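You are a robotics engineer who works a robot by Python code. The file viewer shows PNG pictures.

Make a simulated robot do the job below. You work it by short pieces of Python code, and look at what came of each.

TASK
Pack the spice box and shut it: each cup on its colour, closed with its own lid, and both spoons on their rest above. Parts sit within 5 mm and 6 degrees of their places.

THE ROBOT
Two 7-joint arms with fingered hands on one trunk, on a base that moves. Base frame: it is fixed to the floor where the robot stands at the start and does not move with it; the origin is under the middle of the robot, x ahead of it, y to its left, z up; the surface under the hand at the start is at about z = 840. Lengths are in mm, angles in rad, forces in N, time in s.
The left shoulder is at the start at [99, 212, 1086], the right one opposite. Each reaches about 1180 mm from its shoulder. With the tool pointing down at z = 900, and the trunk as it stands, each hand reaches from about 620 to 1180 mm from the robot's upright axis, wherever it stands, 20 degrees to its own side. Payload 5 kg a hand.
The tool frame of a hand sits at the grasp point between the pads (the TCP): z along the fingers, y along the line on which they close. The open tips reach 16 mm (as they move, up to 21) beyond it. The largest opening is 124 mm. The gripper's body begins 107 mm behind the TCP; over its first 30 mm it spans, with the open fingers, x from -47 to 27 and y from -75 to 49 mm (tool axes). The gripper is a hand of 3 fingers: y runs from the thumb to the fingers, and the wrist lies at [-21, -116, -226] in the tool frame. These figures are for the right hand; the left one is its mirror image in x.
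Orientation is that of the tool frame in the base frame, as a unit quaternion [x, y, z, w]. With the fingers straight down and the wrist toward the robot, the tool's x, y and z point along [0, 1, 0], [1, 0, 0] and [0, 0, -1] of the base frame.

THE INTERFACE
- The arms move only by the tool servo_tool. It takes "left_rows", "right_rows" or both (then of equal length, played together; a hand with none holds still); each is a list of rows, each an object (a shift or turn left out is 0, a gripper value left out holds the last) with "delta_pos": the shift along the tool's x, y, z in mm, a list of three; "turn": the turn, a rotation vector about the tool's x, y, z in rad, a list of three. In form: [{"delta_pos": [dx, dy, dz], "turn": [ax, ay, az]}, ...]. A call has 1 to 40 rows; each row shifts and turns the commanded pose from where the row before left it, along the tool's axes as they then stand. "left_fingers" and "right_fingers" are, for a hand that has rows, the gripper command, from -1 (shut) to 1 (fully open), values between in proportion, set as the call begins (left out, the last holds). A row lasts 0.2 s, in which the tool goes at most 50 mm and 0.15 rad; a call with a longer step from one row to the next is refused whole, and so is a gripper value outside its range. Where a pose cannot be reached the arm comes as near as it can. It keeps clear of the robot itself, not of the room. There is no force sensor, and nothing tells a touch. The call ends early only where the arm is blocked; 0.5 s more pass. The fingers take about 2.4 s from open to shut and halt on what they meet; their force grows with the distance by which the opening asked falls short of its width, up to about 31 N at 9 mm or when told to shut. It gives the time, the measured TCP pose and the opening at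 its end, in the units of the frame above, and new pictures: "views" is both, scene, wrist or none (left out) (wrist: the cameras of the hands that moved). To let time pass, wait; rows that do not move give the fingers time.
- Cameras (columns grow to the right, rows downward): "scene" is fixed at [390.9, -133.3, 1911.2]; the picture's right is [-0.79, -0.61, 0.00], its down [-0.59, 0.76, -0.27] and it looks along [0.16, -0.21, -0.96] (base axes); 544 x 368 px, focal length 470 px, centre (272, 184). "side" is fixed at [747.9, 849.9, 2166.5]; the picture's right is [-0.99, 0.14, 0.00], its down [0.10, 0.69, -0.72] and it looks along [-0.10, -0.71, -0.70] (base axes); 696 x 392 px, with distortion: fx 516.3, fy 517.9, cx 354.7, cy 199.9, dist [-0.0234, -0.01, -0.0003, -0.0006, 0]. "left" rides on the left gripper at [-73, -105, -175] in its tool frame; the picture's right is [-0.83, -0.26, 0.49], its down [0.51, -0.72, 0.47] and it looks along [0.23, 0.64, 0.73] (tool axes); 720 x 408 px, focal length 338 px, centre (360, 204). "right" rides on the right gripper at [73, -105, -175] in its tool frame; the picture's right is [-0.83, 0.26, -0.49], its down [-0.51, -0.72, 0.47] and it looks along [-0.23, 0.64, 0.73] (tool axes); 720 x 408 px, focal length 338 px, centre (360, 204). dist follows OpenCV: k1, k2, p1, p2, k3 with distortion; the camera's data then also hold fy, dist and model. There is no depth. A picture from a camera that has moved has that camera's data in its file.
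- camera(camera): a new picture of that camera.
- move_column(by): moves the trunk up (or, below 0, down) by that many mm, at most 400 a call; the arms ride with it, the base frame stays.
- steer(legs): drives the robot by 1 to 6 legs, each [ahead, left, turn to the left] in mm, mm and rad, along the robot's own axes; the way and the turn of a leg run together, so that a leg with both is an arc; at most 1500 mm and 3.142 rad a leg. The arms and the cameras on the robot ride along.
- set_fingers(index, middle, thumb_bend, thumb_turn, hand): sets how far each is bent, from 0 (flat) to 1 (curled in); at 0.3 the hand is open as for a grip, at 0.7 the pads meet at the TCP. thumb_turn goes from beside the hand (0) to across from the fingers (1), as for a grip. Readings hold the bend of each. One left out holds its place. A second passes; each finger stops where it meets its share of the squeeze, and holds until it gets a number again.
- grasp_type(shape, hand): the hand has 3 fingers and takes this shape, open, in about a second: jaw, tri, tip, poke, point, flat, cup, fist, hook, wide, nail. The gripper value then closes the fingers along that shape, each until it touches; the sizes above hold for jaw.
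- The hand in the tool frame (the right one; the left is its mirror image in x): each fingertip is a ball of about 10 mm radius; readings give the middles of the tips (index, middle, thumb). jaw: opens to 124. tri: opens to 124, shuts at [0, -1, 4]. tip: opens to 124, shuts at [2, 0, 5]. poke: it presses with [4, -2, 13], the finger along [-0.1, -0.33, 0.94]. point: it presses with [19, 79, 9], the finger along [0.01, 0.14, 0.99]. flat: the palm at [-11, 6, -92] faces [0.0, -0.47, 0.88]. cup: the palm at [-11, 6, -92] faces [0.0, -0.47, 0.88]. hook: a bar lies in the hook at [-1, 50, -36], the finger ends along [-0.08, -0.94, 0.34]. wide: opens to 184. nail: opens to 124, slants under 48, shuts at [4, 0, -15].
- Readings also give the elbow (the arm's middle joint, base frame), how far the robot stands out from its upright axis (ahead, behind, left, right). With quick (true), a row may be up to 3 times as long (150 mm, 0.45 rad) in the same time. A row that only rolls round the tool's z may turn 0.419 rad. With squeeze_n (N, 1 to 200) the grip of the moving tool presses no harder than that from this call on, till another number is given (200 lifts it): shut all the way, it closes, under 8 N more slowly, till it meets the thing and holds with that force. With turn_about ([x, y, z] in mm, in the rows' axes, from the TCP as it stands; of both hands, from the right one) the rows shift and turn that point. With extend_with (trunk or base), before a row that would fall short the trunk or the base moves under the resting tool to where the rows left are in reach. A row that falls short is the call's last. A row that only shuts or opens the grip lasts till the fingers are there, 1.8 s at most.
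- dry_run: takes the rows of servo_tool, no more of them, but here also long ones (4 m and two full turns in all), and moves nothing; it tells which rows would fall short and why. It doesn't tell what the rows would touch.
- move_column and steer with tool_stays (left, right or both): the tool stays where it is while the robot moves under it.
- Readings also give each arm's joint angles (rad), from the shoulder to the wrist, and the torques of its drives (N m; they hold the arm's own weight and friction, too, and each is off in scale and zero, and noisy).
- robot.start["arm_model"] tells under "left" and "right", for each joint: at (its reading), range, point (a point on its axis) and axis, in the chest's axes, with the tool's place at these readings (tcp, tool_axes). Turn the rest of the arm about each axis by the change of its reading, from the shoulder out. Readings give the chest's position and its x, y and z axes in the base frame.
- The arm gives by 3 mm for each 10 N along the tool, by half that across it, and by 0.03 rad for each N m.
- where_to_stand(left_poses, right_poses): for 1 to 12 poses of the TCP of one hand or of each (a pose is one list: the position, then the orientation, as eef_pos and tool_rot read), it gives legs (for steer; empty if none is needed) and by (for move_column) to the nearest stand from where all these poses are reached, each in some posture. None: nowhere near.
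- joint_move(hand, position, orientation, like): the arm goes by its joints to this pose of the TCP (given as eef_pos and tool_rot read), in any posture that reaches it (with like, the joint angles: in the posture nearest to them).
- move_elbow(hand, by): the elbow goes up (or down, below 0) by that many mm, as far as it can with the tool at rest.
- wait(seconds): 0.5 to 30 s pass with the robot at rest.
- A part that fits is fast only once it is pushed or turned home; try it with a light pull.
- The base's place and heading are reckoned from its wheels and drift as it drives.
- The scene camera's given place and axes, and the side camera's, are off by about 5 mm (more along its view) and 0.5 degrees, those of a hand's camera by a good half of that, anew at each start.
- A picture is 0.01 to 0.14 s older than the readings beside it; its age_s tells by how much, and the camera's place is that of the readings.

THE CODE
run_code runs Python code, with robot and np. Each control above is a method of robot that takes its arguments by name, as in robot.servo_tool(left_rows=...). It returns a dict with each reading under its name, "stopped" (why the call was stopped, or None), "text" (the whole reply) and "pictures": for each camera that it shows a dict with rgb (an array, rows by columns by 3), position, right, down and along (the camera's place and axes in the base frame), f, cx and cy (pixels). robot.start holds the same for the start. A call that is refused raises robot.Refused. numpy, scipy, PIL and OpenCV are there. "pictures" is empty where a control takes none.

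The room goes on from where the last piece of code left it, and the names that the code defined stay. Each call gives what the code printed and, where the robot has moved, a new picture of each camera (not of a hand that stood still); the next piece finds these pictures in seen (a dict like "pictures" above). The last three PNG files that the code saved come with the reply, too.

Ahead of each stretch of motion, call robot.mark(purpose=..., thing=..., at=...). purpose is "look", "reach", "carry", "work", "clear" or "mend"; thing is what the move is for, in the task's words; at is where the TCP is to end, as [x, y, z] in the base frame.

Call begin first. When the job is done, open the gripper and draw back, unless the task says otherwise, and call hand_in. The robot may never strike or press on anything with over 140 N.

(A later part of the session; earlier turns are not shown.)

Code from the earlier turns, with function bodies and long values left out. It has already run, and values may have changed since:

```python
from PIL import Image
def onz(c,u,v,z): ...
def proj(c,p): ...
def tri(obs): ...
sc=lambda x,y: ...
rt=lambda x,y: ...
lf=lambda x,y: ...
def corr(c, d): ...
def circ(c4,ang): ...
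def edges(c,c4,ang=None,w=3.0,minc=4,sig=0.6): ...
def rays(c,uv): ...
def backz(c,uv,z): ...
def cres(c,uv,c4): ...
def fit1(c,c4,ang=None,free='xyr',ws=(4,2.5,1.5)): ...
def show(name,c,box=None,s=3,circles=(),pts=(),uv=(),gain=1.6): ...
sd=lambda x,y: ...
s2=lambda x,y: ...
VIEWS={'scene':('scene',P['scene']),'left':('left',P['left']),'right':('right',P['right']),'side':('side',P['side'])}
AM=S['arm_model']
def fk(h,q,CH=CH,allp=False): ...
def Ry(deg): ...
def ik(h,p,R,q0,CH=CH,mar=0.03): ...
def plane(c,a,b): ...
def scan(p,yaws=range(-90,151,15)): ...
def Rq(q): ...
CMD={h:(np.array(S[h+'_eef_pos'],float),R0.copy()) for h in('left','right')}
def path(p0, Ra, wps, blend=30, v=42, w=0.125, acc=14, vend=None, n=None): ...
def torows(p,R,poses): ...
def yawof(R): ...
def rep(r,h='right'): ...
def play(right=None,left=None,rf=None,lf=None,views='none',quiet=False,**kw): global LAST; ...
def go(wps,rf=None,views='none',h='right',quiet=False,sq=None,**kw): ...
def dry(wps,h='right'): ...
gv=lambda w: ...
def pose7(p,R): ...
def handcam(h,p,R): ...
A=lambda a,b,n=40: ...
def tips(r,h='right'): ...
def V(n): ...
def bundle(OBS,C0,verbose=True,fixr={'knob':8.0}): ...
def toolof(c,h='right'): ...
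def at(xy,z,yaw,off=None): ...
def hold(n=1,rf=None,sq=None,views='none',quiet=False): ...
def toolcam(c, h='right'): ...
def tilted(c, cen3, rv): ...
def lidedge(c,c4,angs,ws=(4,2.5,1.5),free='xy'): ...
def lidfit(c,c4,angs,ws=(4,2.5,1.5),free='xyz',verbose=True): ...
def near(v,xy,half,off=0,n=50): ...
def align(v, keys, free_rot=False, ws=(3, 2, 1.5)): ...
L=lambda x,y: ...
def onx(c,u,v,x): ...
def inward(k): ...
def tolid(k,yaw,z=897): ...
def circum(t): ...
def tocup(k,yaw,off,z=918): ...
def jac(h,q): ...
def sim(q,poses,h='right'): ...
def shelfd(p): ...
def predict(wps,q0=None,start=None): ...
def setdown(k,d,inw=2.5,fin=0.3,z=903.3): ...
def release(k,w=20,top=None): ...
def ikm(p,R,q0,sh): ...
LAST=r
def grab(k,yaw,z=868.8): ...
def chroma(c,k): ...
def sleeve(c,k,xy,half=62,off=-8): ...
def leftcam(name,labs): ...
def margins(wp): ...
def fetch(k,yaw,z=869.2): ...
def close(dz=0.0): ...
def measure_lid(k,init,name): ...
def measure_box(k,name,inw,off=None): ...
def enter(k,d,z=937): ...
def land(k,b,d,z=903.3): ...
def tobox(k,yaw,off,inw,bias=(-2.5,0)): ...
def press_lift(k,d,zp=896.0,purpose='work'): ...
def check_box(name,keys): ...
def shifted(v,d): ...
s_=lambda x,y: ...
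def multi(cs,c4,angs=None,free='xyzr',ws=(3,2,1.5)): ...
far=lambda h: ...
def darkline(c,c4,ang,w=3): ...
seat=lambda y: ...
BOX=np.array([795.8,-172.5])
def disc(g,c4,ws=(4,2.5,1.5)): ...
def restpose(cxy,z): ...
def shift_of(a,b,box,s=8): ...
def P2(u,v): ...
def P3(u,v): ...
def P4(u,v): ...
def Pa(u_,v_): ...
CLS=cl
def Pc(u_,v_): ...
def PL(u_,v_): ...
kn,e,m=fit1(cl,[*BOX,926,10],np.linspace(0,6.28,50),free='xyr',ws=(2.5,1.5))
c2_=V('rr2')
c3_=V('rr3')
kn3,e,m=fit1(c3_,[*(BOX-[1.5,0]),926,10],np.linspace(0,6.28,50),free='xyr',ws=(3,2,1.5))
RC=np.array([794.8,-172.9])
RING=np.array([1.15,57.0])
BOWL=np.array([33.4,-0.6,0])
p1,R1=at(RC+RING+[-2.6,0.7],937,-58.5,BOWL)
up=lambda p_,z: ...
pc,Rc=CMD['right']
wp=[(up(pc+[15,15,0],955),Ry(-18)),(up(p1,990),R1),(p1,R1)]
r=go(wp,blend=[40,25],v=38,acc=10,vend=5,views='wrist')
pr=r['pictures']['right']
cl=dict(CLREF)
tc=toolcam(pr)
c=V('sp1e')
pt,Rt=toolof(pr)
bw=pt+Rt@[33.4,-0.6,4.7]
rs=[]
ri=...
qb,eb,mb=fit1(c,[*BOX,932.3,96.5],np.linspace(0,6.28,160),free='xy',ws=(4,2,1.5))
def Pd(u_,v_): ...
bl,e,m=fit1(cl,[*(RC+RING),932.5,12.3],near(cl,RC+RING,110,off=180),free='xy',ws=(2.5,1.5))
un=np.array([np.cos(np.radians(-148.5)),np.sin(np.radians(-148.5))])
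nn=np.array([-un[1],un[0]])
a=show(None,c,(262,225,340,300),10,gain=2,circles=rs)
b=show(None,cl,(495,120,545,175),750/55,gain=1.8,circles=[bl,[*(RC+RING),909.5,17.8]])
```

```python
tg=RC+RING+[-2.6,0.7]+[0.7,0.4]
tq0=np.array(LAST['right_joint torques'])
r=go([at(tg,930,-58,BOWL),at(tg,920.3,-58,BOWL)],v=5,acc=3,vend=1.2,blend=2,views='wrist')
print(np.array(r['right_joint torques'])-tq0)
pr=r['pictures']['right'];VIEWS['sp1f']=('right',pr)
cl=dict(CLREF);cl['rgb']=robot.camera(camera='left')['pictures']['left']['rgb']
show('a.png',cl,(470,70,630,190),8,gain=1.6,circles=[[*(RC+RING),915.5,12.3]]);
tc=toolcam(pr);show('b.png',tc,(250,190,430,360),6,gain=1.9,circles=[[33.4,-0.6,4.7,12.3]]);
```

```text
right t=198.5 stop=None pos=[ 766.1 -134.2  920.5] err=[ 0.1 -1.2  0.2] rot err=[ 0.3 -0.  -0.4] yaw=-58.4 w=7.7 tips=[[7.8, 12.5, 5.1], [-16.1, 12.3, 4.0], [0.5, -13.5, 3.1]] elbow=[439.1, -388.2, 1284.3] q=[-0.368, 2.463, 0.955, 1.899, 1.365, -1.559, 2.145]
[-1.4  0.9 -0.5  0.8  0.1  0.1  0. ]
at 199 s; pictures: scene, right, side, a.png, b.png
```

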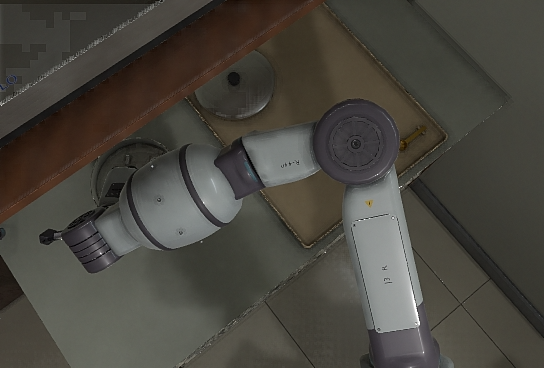

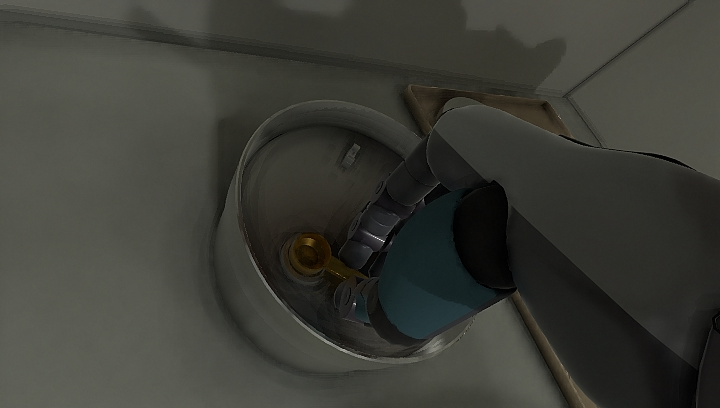

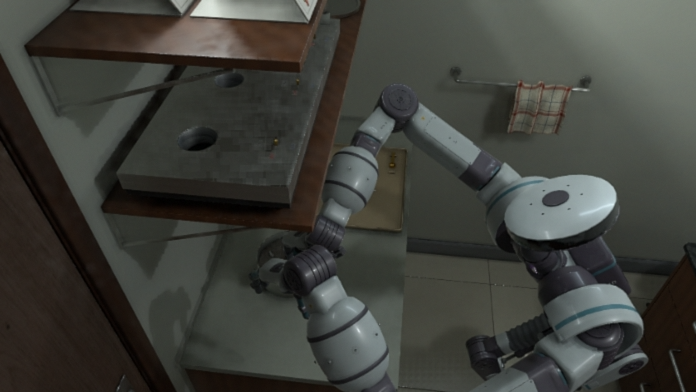

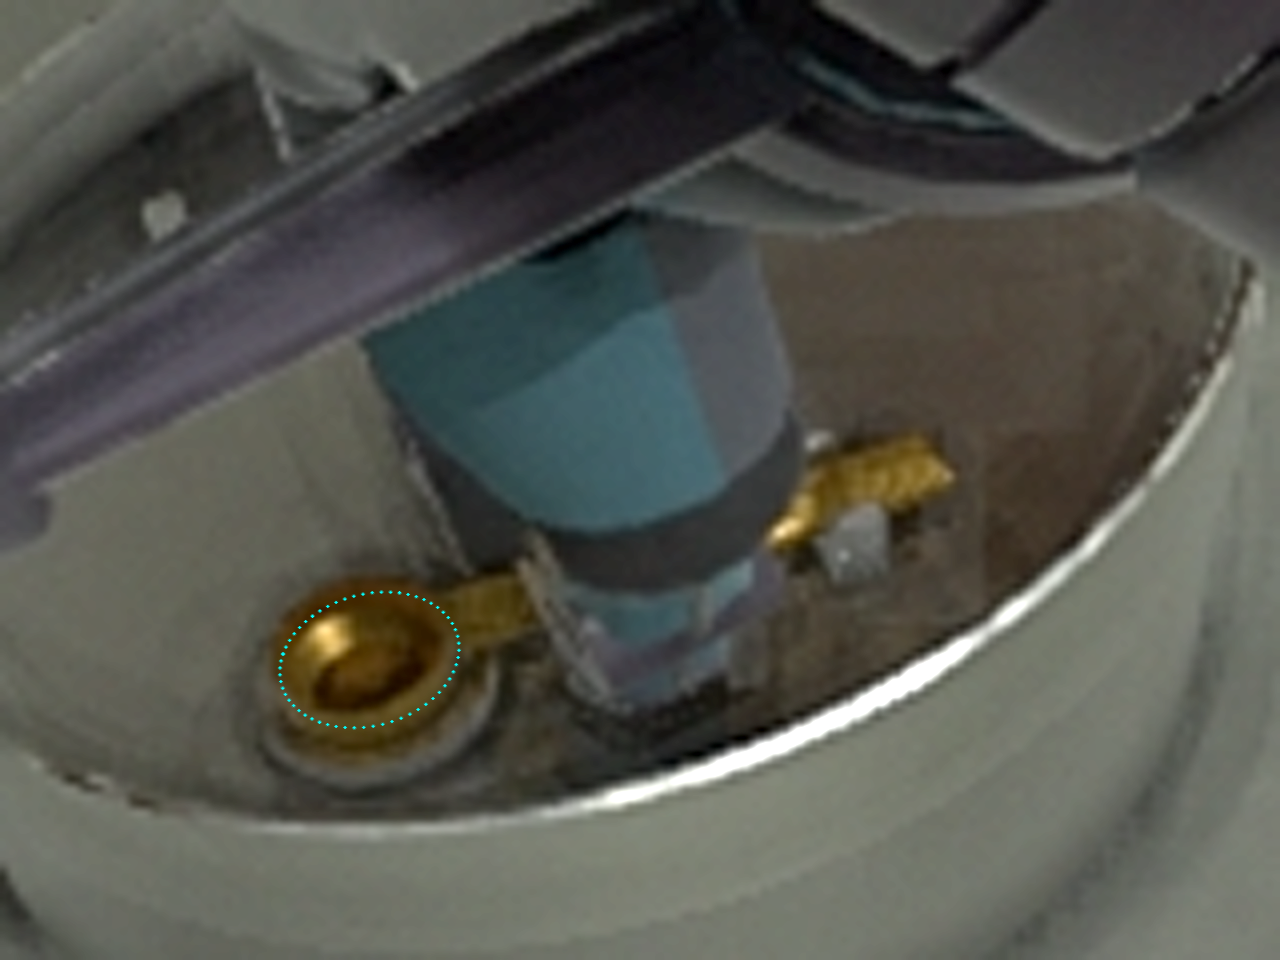

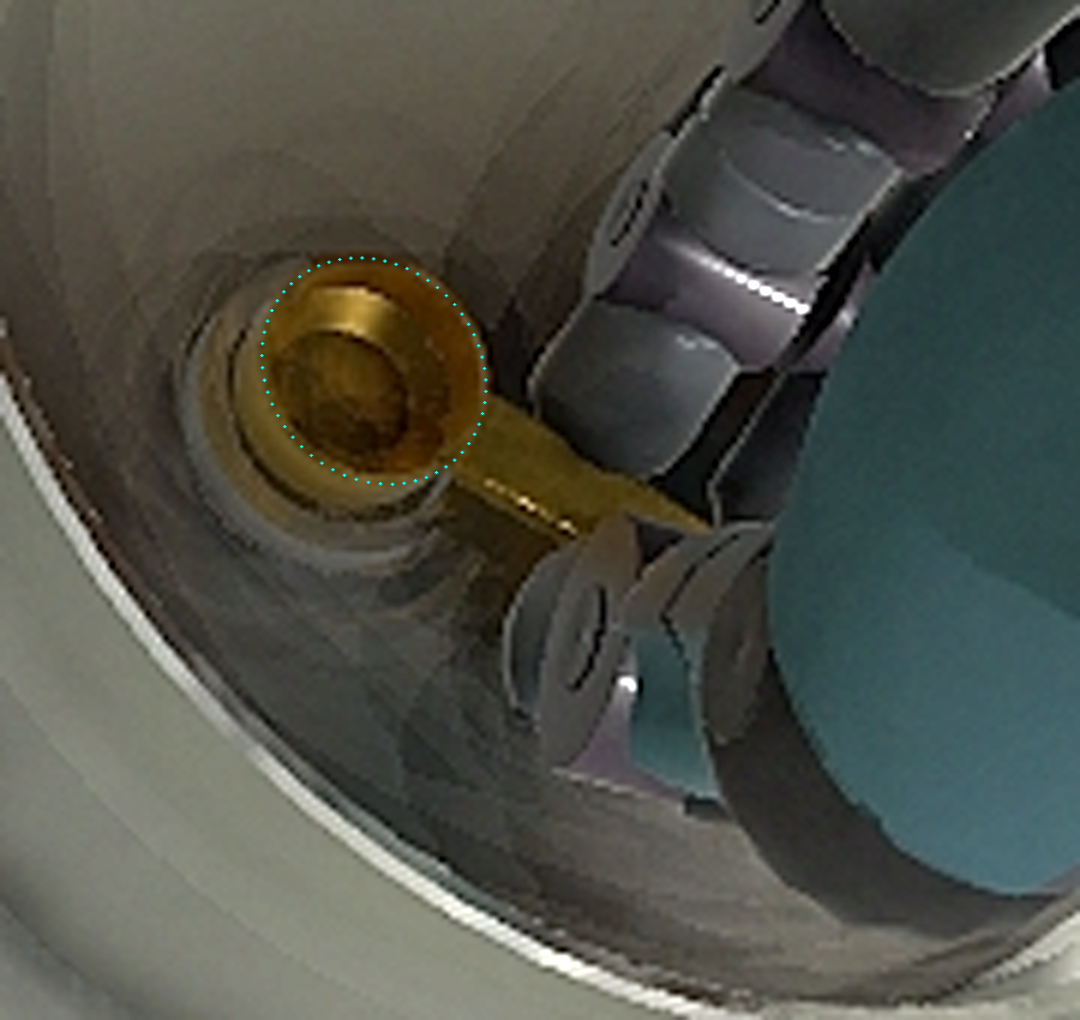

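```python
pc,Rc=CMD['right']
robot.mark(purpose='clear',thing='first spoon',at=[pc[0],pc[1],pc[2]+48])
r=play(right=[(pc+[0,0,dz],Rc) for dz in(0,1,4,10,22,37,48)],rf=gv(19),views='wrist')
pr=r['pictures']['right'];VIEWS['sp1g']=('right',pr)
cl=dict(CLREF);cl['rgb']=robot.camera(camera='left')['pictures']['left']['rgb']
show('a.png',cl,(470,70,630,190),8,gain=1.6,circles=[[*(RC+RING),915.5,12.3]]);
show('b.png',V('sp1g'),(220,200,430,380),5,gain=1.9);
```

```text
right t=201.3 stop=None pos=[ 766.9 -134.6  968.3] err=[ 0.9 -1.6  0. ] rot err=[ 0.2 -0.2 -0.4] yaw=-58.4 w=17.7 tips=[[9.0, 18.6, 5.1], [-15.0, 19.6, 5.3], [0.3, -20.0, 3.8]] elbow=[427.4, -392.0, 1300.7] q=[-0.316, 2.456, 0.986, 1.883, 1.414, -1.602, 2.093]
at 201 s; pictures: scene, right, side, a.png, b.png
```

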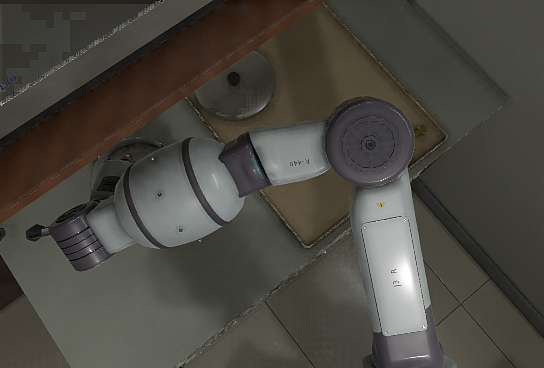

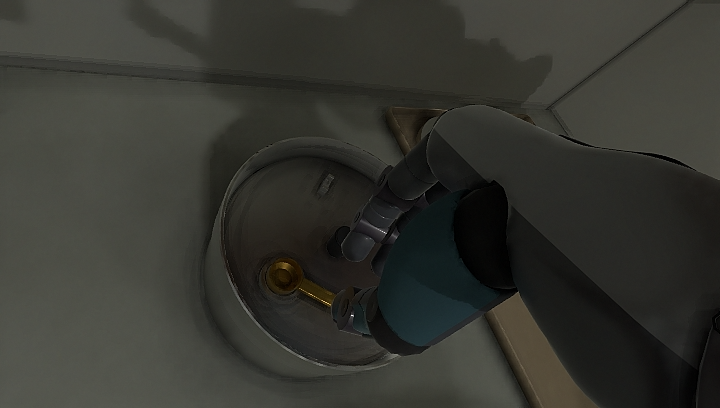

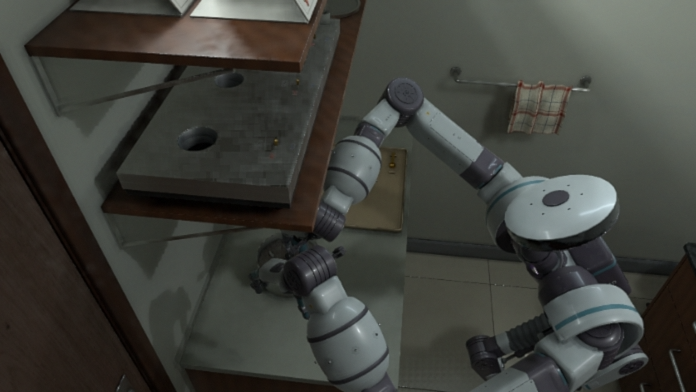

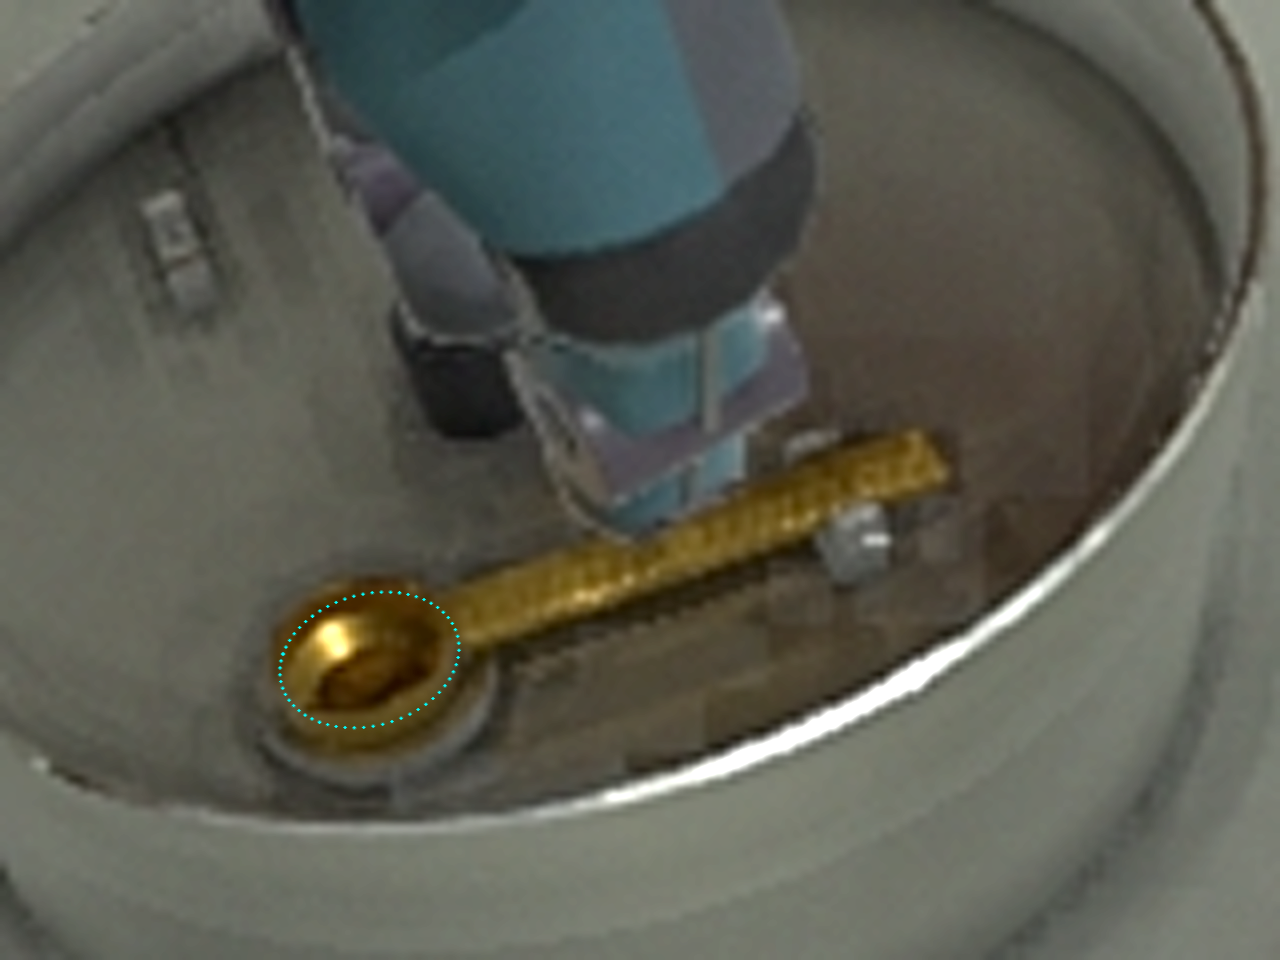

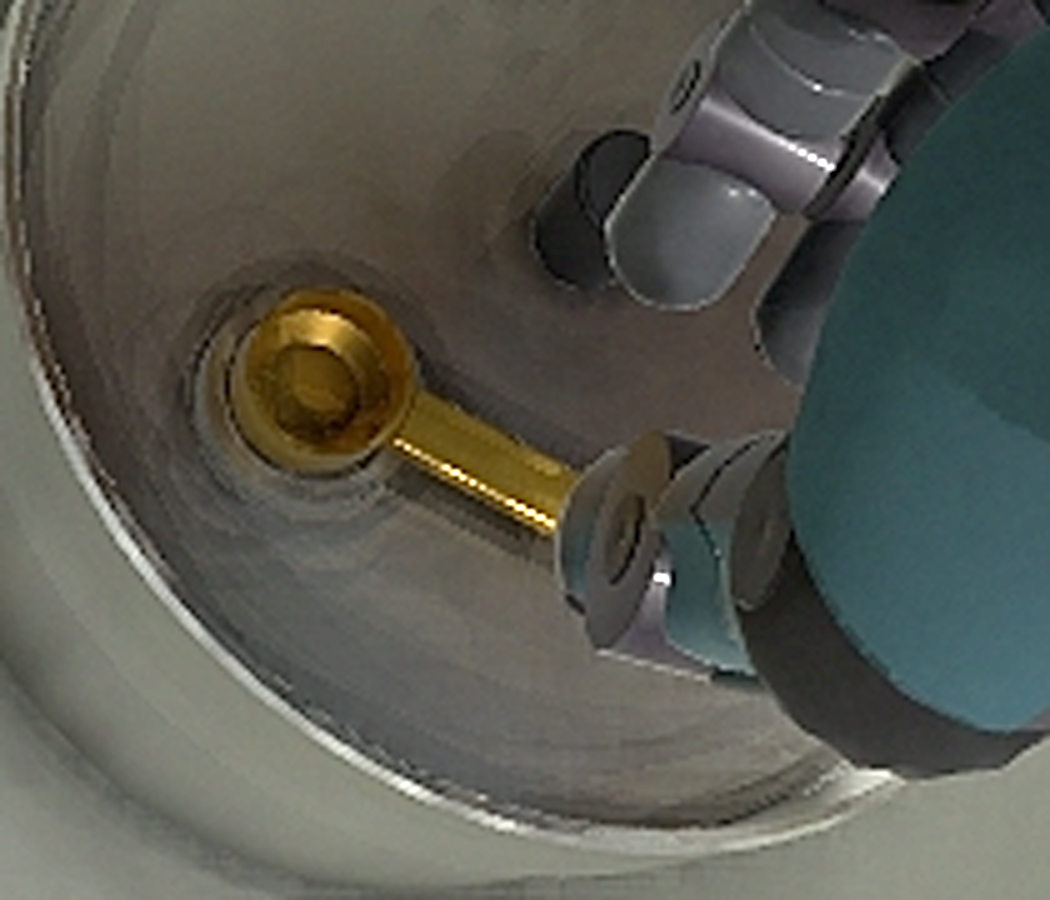

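```python
g=np.array([364.6,-656.3]);YS=-16
pc,Rc=CMD['right']
wp=[(up(pc+[-35,-35,0],985),Ry(-54)),(np.array([*g,945.]),Ry(YS)),(np.array([*g,886.]),Ry(YS))]
margins(wp);dry(wp)
robot.mark(purpose='reach',thing='second spoon',at=[g[0],g[1],861])
r=go(wp,rf=gv(26),blend=40,views='wrist',vend=7)
pr=r['pictures']['right'];VIEWS['sp2']=('right',pr);c=V('sp2')
q,e,m=fit1(c,[373.3,-624.5,856,12.3],np.linspace(0,6.28,60),free='xy',ws=(3,2,1.5,1.2));pt,Rt=toolof(pr);print(q,len(e),m,'in tool',Rt.T@(q[:3]-pt))
show('a.png',c,(250,190,430,360),6,gain=1.7,circles=[q,[q[0],q[1],845.5,q[3]]]);
cl=dict(CLREF);cl['rgb']=robot.camera(camera='left')['pictures']['left']['rgb'];CLS1=cl
show('b.png',cl,(450,50,630,185),8,gain=1.5);
```

```text
margin [0.85, 0.12, 1.19, 0.2, 1.45, 0.29, 0.93] shelf 151 end [0.04, 0.82, 1.32, 2.01, 1.2, -1.64, -0.07]
every row is in reach
right fingertips at the last pose, as now bent (base frame): [[385.0, -654.0, 880.0], [378.0, -678.0, 880.0], [345.0, -651.0, 881.0]]
right t=205.9 stop=None pos=[ 365.3 -657.5  885.6] err=[ 0.7 -1.2 -0.4] rot err=[-0.1  0.1 -0.1] yaw=-16.1 w=24.3 tips=[[9.6, 23.3, 5.4], [-15.8, 23.0, 5.0], [-0.2, -24.1, 3.9]] elbow=[-62.5, -488.4, 835.6] q=[0.03, 0.826, 1.325, 2.012, 1.203, -1.632, -0.073]
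[ 374.8 -625.2  856.    12.3] 50 0.3927495288257298 in tool [34.1  0.7 30.5]
at 206 s; pictures: scene, right, side, a.png, b.png
```

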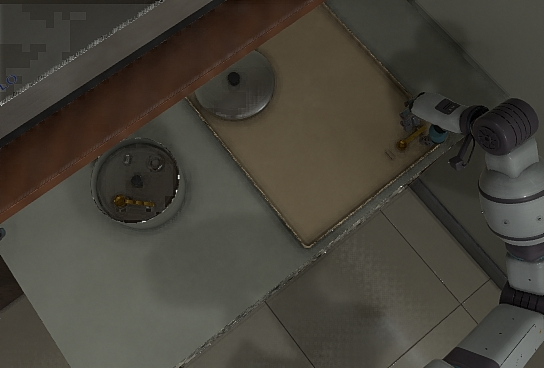

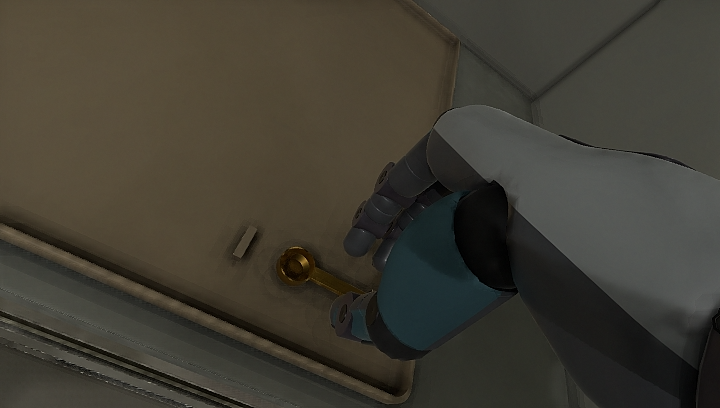

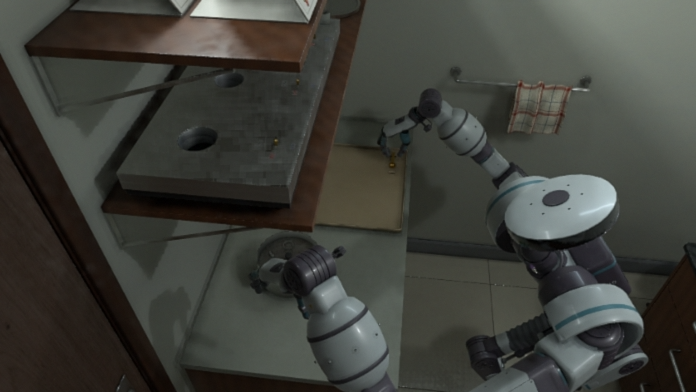

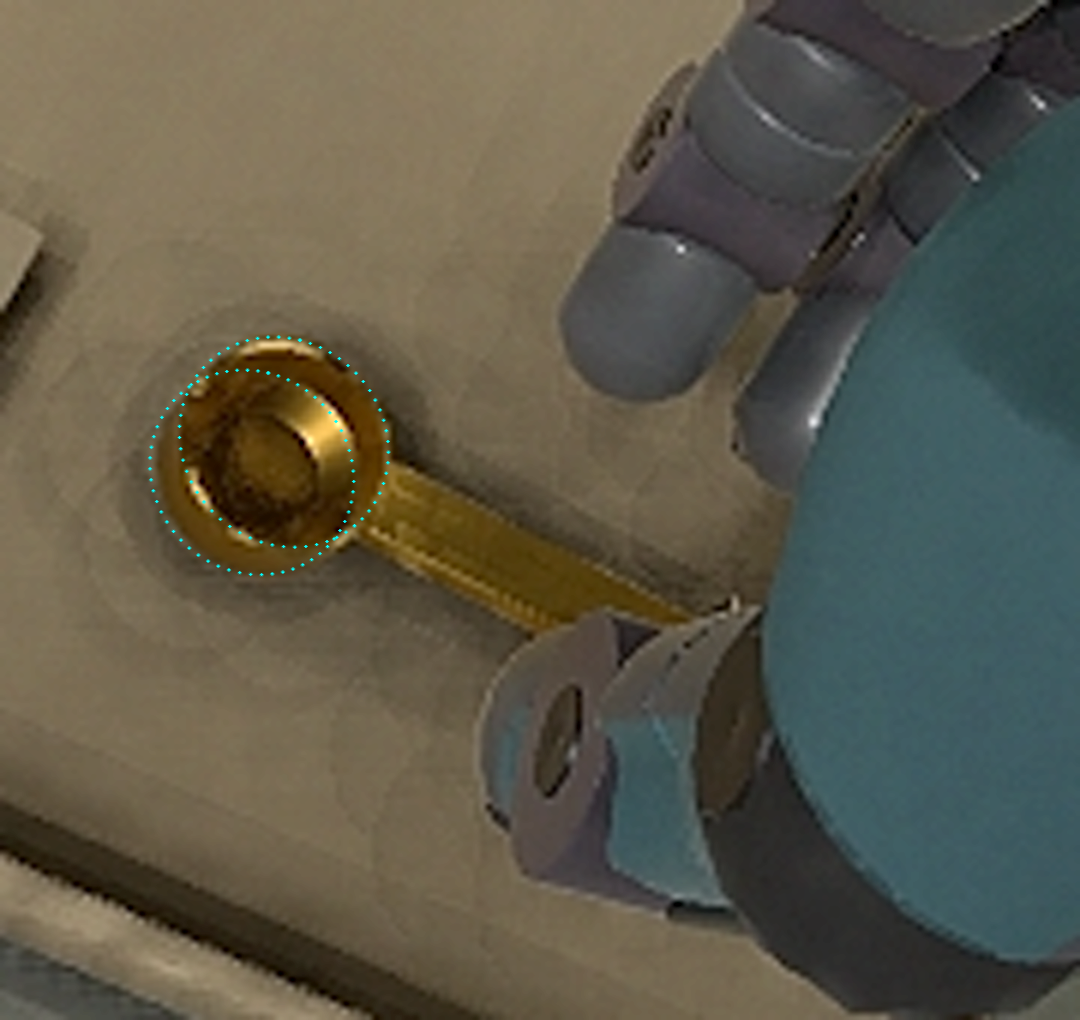

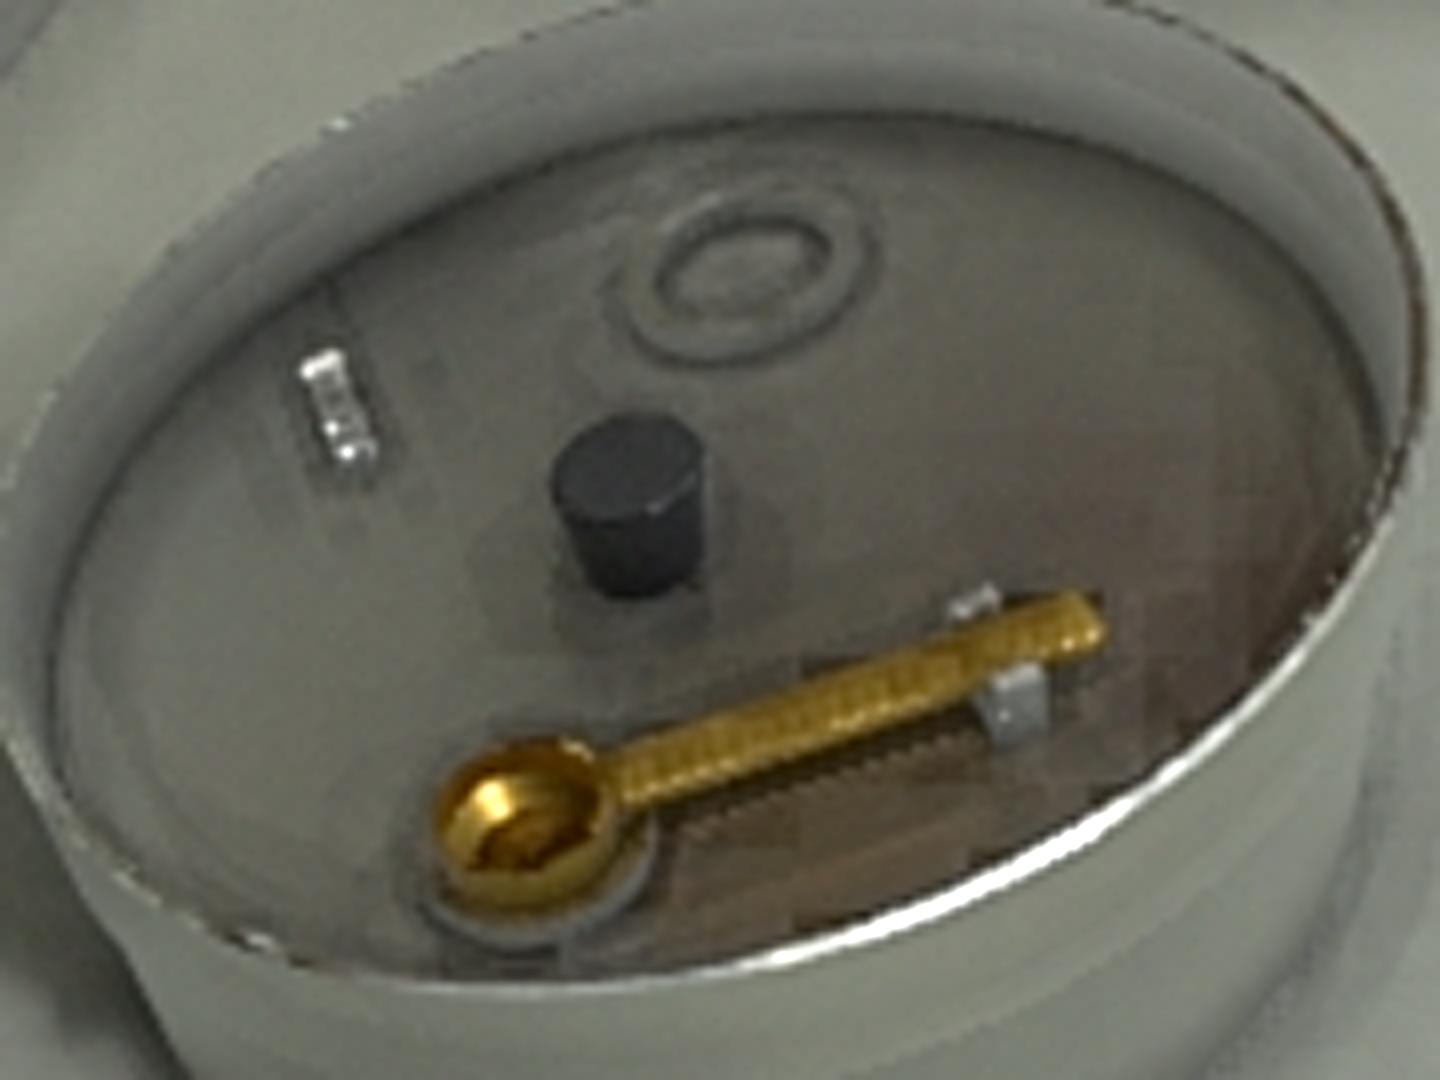

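```python
tc=toolcam(pr);print('far edge',[onz(tc,*Pc(*q_),31.2) for q_ in[(395,458),(690,615)]])
pc,Rc=CMD['right'];g2=(pc+Rc@[0.8,0.9,0])[:2]
tq0=np.array(LAST['right_joint torques'])
r=go([(np.array([*g2,872.]),Rc),(np.array([*g2,861.3]),Rc)],v=9,acc=4,vend=2,blend=5)
print(np.array(r['right_joint torques'])-tq0)
pc,Rc=CMD['right']
assert abs(r['right_eef_pos'][2]-861.3)<2.5
r=play(right=[(pc-[0,0,0.3],Rc)]*3,rf=-1,squeeze_n=7,views='wrist')
pr=r['pictures']['right'];VIEWS['sp2c']=('right',pr);c=V('sp2c')
q2,e,m=fit1(c,q,np.linspace(0,6.28,60),free='xy',ws=(2,1.5,1.2));pt,Rt=toolof(pr);B2=Rt.T@(q2[:3]-pt);print(q2,len(e),m,'in tool',B2)
show('a.png',c,(250,190,430,360),6,gain=1.7,circles=[q2,[q2[0],q2[1],845.5,q2[3]]]);
```

```text
far edge [array([21.6,  5.4, 31.2]), array([-19.5,   5.6,  31.2])]
right t=207.2 stop=None pos=[ 365.5 -655.4  861.2] err=[-0.2  0.4 -0.1] rot err=[-0.1  0.1 -0.1] yaw=-16.1 w=24.3 tips=[[9.6, 23.3, 5.4], [-15.8, 23.0, 5.0], [-0.2, -24.1, 3.9]] elbow=[-70.8, -476.4, 826.2] q=[0.028, 0.792, 1.292, 2.018, 1.18, -1.595, -0.089]
[ 0.4 -0.3  0.   0.5  0.   0.  -0. ]
right t=208.6 stop=None pos=[ 365.6 -655.5  861.2] err=[-0.1  0.3  0.2] rot err=[-0.1  0.1 -0.1] yaw=-16.1 w=7.4 tips=[[9.0, 13.0, 5.3], [-16.0, 14.4, 5.1], [0.2, -13.0, 3.0]] elbow=[-70.8, -476.4, 826.2] q=[0.028, 0.792, 1.292, 2.018, 1.18, -1.595, -0.089]
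[ 374.5 -625.8  856.    12.3] 26 0.29085005519159846 in tool [30.6  3.6  5.6]
at 209 s; pictures: scene, right, side, a.png
```

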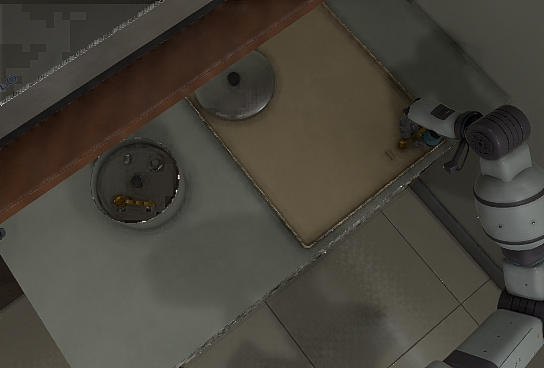

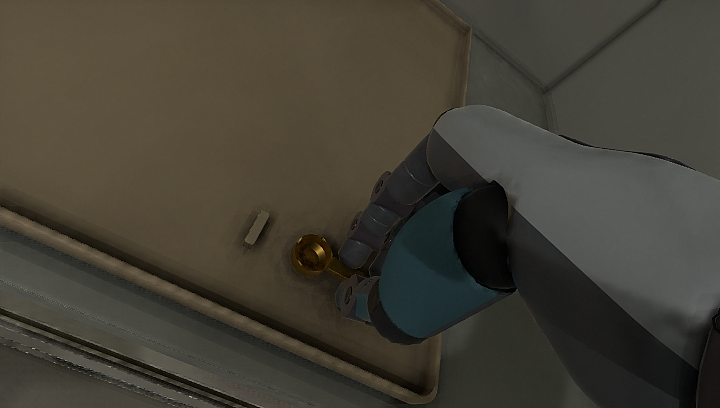

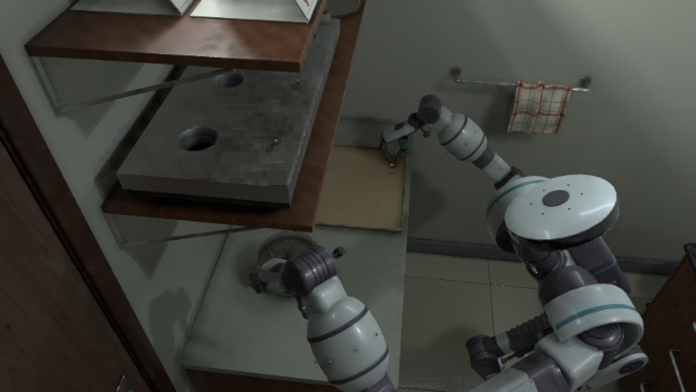

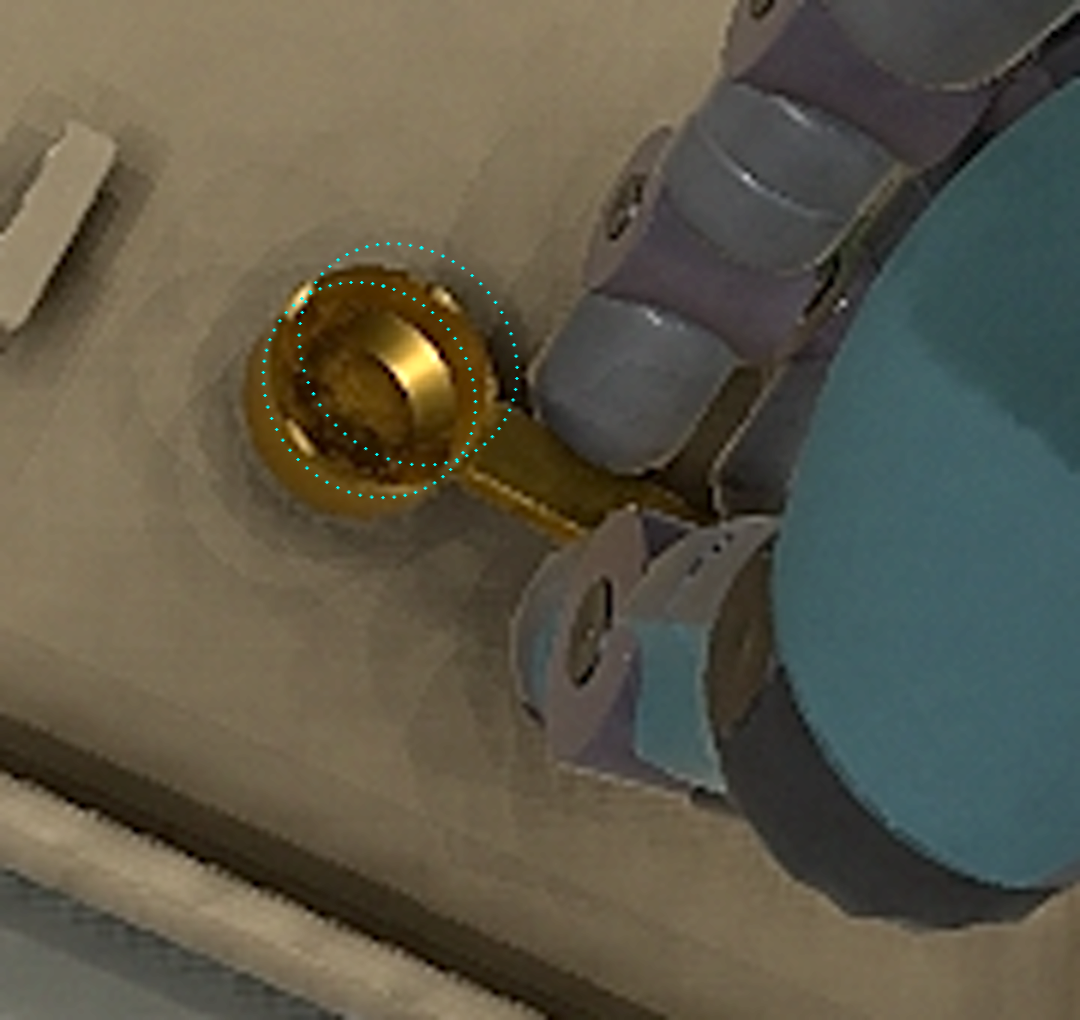

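```python
robot.mark(purpose='carry',thing='second spoon',at=[822,-212,920])
pc,Rc=CMD['right'];prc=pr
r=play(right=[(pc+[0,0,dz],Rc) for dz in(2,7,15,23,30)],views='wrist')
pr=r['pictures']['right'];VIEWS['sp2d']=('right',pr)
print(shift_of(prc,pr,(293,236,328,272)),shift_of(VIEWS['sp1d'][1],pr,(293,236,328,272)))
tc=toolcam(pr)
B2,e,m=fit1(tc,[32.3,-0.7,4.7,12.3],np.linspace(0,6.28,60),free='xy',ws=(1.5,1.2));print(B2,len(e),m)
show('a.png',tc,(250,190,430,360),6,gain=1.7,circles=[B2,[B2[0],B2[1],15.2,12.3]]);
BOWL2=np.array([B2[0],B2[1],0])
p2,R2=at(RC-RING,937,121.5,BOWL2);print(p2)
pc,Rc=CMD['right']
for mid,ym in(([620,-420,990],40),([640,-400,990],55),([600,-440,990],20)):
    wp=[(up(pc+[15,15,0],950),Ry(-12)),(np.array(mid,float),Ry(ym)),(up(p2,990),R2),(p2,R2)]
    margins(wp)
dry(wp)
```

```text
right t=210.0 stop=None pos=[ 365.1 -655.8  890.7] err=[-0.6 -0.  -0.3] rot err=[-0.1  0.1 -0.1] yaw=-16.1 w=7.1 tips=[[9.0, 13.0, 5.3], [-16.2, 13.1, 4.6], [0.2, -13.0, 3.0]] elbow=[-62.0, -489.7, 837.2] q=[0.03, 0.831, 1.332, 2.014, 1.206, -1.639, -0.07]
([0.0, -0.38], 0.94) ([1.62, 1.38], 0.88)
[32.3 -0.6  4.7 12.3] 37 0.16115220299440555
[ 820.9 -212.5  937. ]
margin [0.59, 0.1, 1.21, 0.5, 0.24, 0.3, 1.13] shelf 168 end [-0.56, 2.46, 0.98, 1.08, 2.61, -1.61, -1.87]
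margin [0.6, 0.09, 1.21, 0.5, 0.22, 0.3, 1.12] shelf 165 end [-0.55, 2.47, 0.96, 1.08, 2.63, -1.61, -1.88]
margin [0.58, 0.11, 1.21, 0.48, 0.26, 0.3, 1.14] shelf 172 end [-0.58, 2.45, 1.01, 1.08, 2.59, -1.62, -1.86]
every row is in reach
right fingertips at the last pose, as now bent (base frame): [[807.0, -207.0, 932.0], [828.0, -194.0, 932.0], [828.0, -225.0, 934.0]]
at 210 s; pictures: scene, right, side, a.png
```

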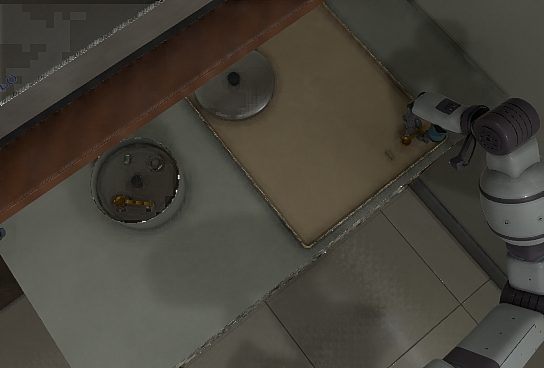

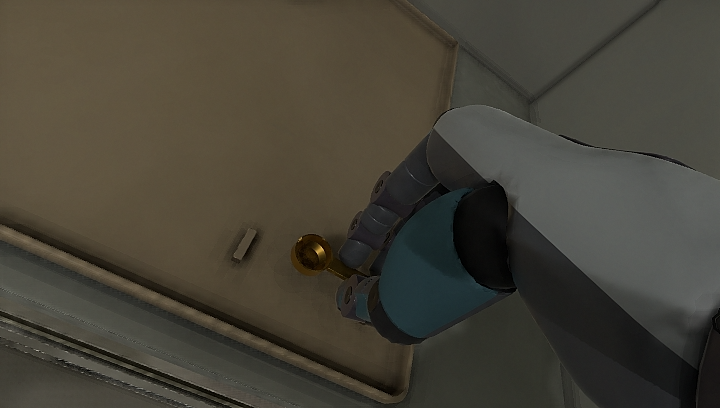

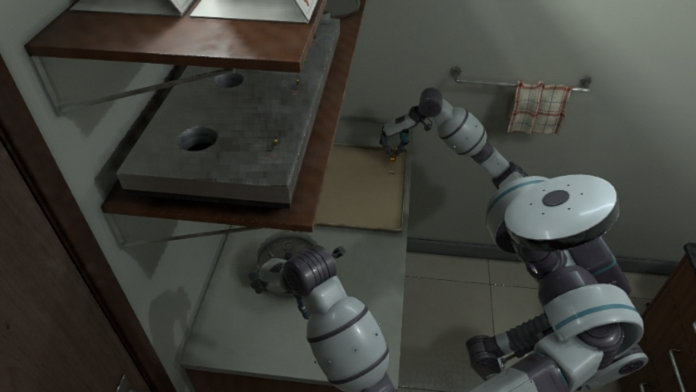

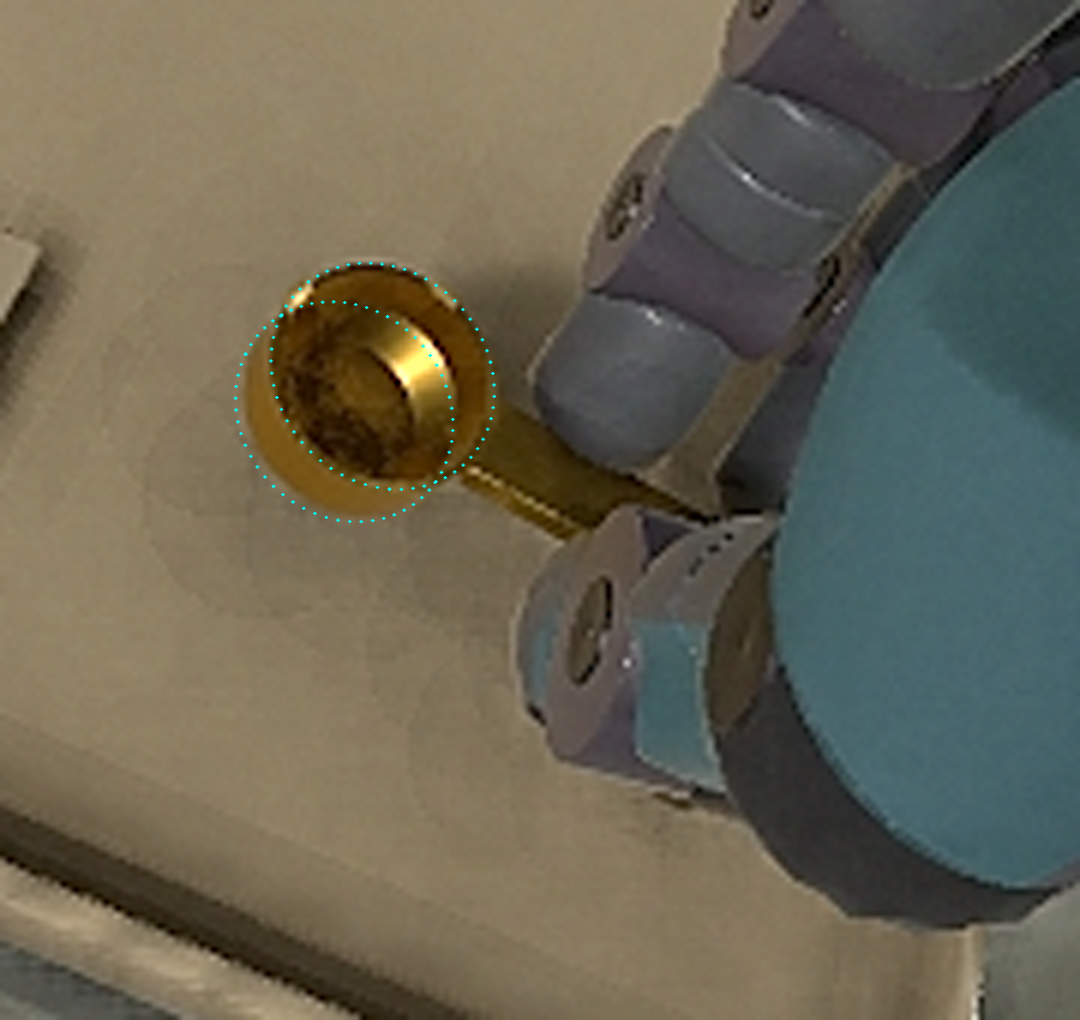

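```python
c3_=V('rr3');w1,w2=onz(c3_,0,35,842),onz(c3_,385,153,842);print(w1,w2)
c=V('sp1g');w3,w4=onz(c,0,56,842),onz(c,545,104,842);print(w3,w4)
d=(w2-w1)[:2];d/=np.linalg.norm(d);nw=np.array([d[1],-d[0]]);print(nw)
wp=[(up(pc+[15,15,0],950),Ry(-12)),(np.array([615,-430,990.]),Ry(42)),(up(p2,990),R2),(p2,R2)]
qs_=sim(LAST['right_joint angles'],path(*CMD['right'],wp,v=25,w=.08))
P=np.array([fk('right',q_,allp=True)[2] for q_ in qs_])
print(P[-1].round());print('wall dist',((P[...,:2]-w1[:2])@nw).min(0).round())
print(AM['right']['range'])
```

```text
[1105.2   16.9  842. ] [ 989.6 -388.4  842. ]
[1091.8  -41.3  842. ] [  831.2 -1040.8   842. ]
[-1.   0.3]
[[  98.  -29. 1088.]
 [  98. -113. 1088.]
 [ 202. -203. 1129.]
 [ 469. -389. 1215.]
 [ 614. -382. 1208.]
 [ 900. -300. 1162.]
 [ 882. -272. 1119.]]
wall dist [956. 933. 808. 500. 363. 111. 135.]
[[-1.15192, 2.96706], [-0.40143, 2.56563], [-2.56563, 2.56563], [0.03491, 2.51327], [-2.86234, 2.86234], [-2.00713, 2.00713], [-3.00197, 3.00197]]
at 210 s; pictures: none, as the robot has not moved
```

```python
p2,R2=at(RC-RING+[-1,0.3],937,121.7,BOWL2)
wp=[(up(pc+[15,15,0],945),Ry(-12)),(np.array([615,-430,975.]),Ry(42)),(up(p2,972),R2),(p2,R2)]
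ps=path(*CMD['right'],wp,blend=[35,60,14],v=38,w=0.115,acc=10,vend=5);print(len(ps),[np.round(p_,0).tolist() for p_,_ in ps[-8:]])
robot.mark(purpose='carry',thing='second spoon',at=[p2[0],p2[1],920])
r=play(right=ps,views='wrist')
pr=r['pictures']['right'];VIEWS['sp2e']=('right',pr)
cl=dict(CLREF);cl['rgb']=robot.camera(camera='left')['pictures']['left']['rgb']
show('a.png',cl,(450,20,610,140),8,gain=1.6);
tc=toolcam(pr);show('b.png',tc,(230,190,460,380),5,gain=1.8,circles=[B2]);
```

```text
29 [[779.0, -256.0, 973.0], [793.0, -240.0, 972.0], [806.0, -227.0, 972.0], [813.0, -219.0, 972.0], [819.0, -213.0, 964.0], [820.0, -212.0, 950.0], [820.0, -212.0, 941.0], [820.0, -212.0, 937.0]]
right t=216.1 stop=None pos=[ 821.7 -213.   936.8] err=[ 1.9 -0.9 -0.2] rot err=[-0.1 -0.1 -0. ] yaw=121.7 w=7.2 tips=[[7.7, 12.3, 4.7], [-16.7, 13.2, 3.9], [0.2, -13.0, 3.0]] elbow=[470.0, -401.9, 1188.3] q=[-0.651, 2.421, 1.168, 1.084, 2.484, -1.651, -1.812]
at 216 s; pictures: scene, right, side, a.png, b.png
```

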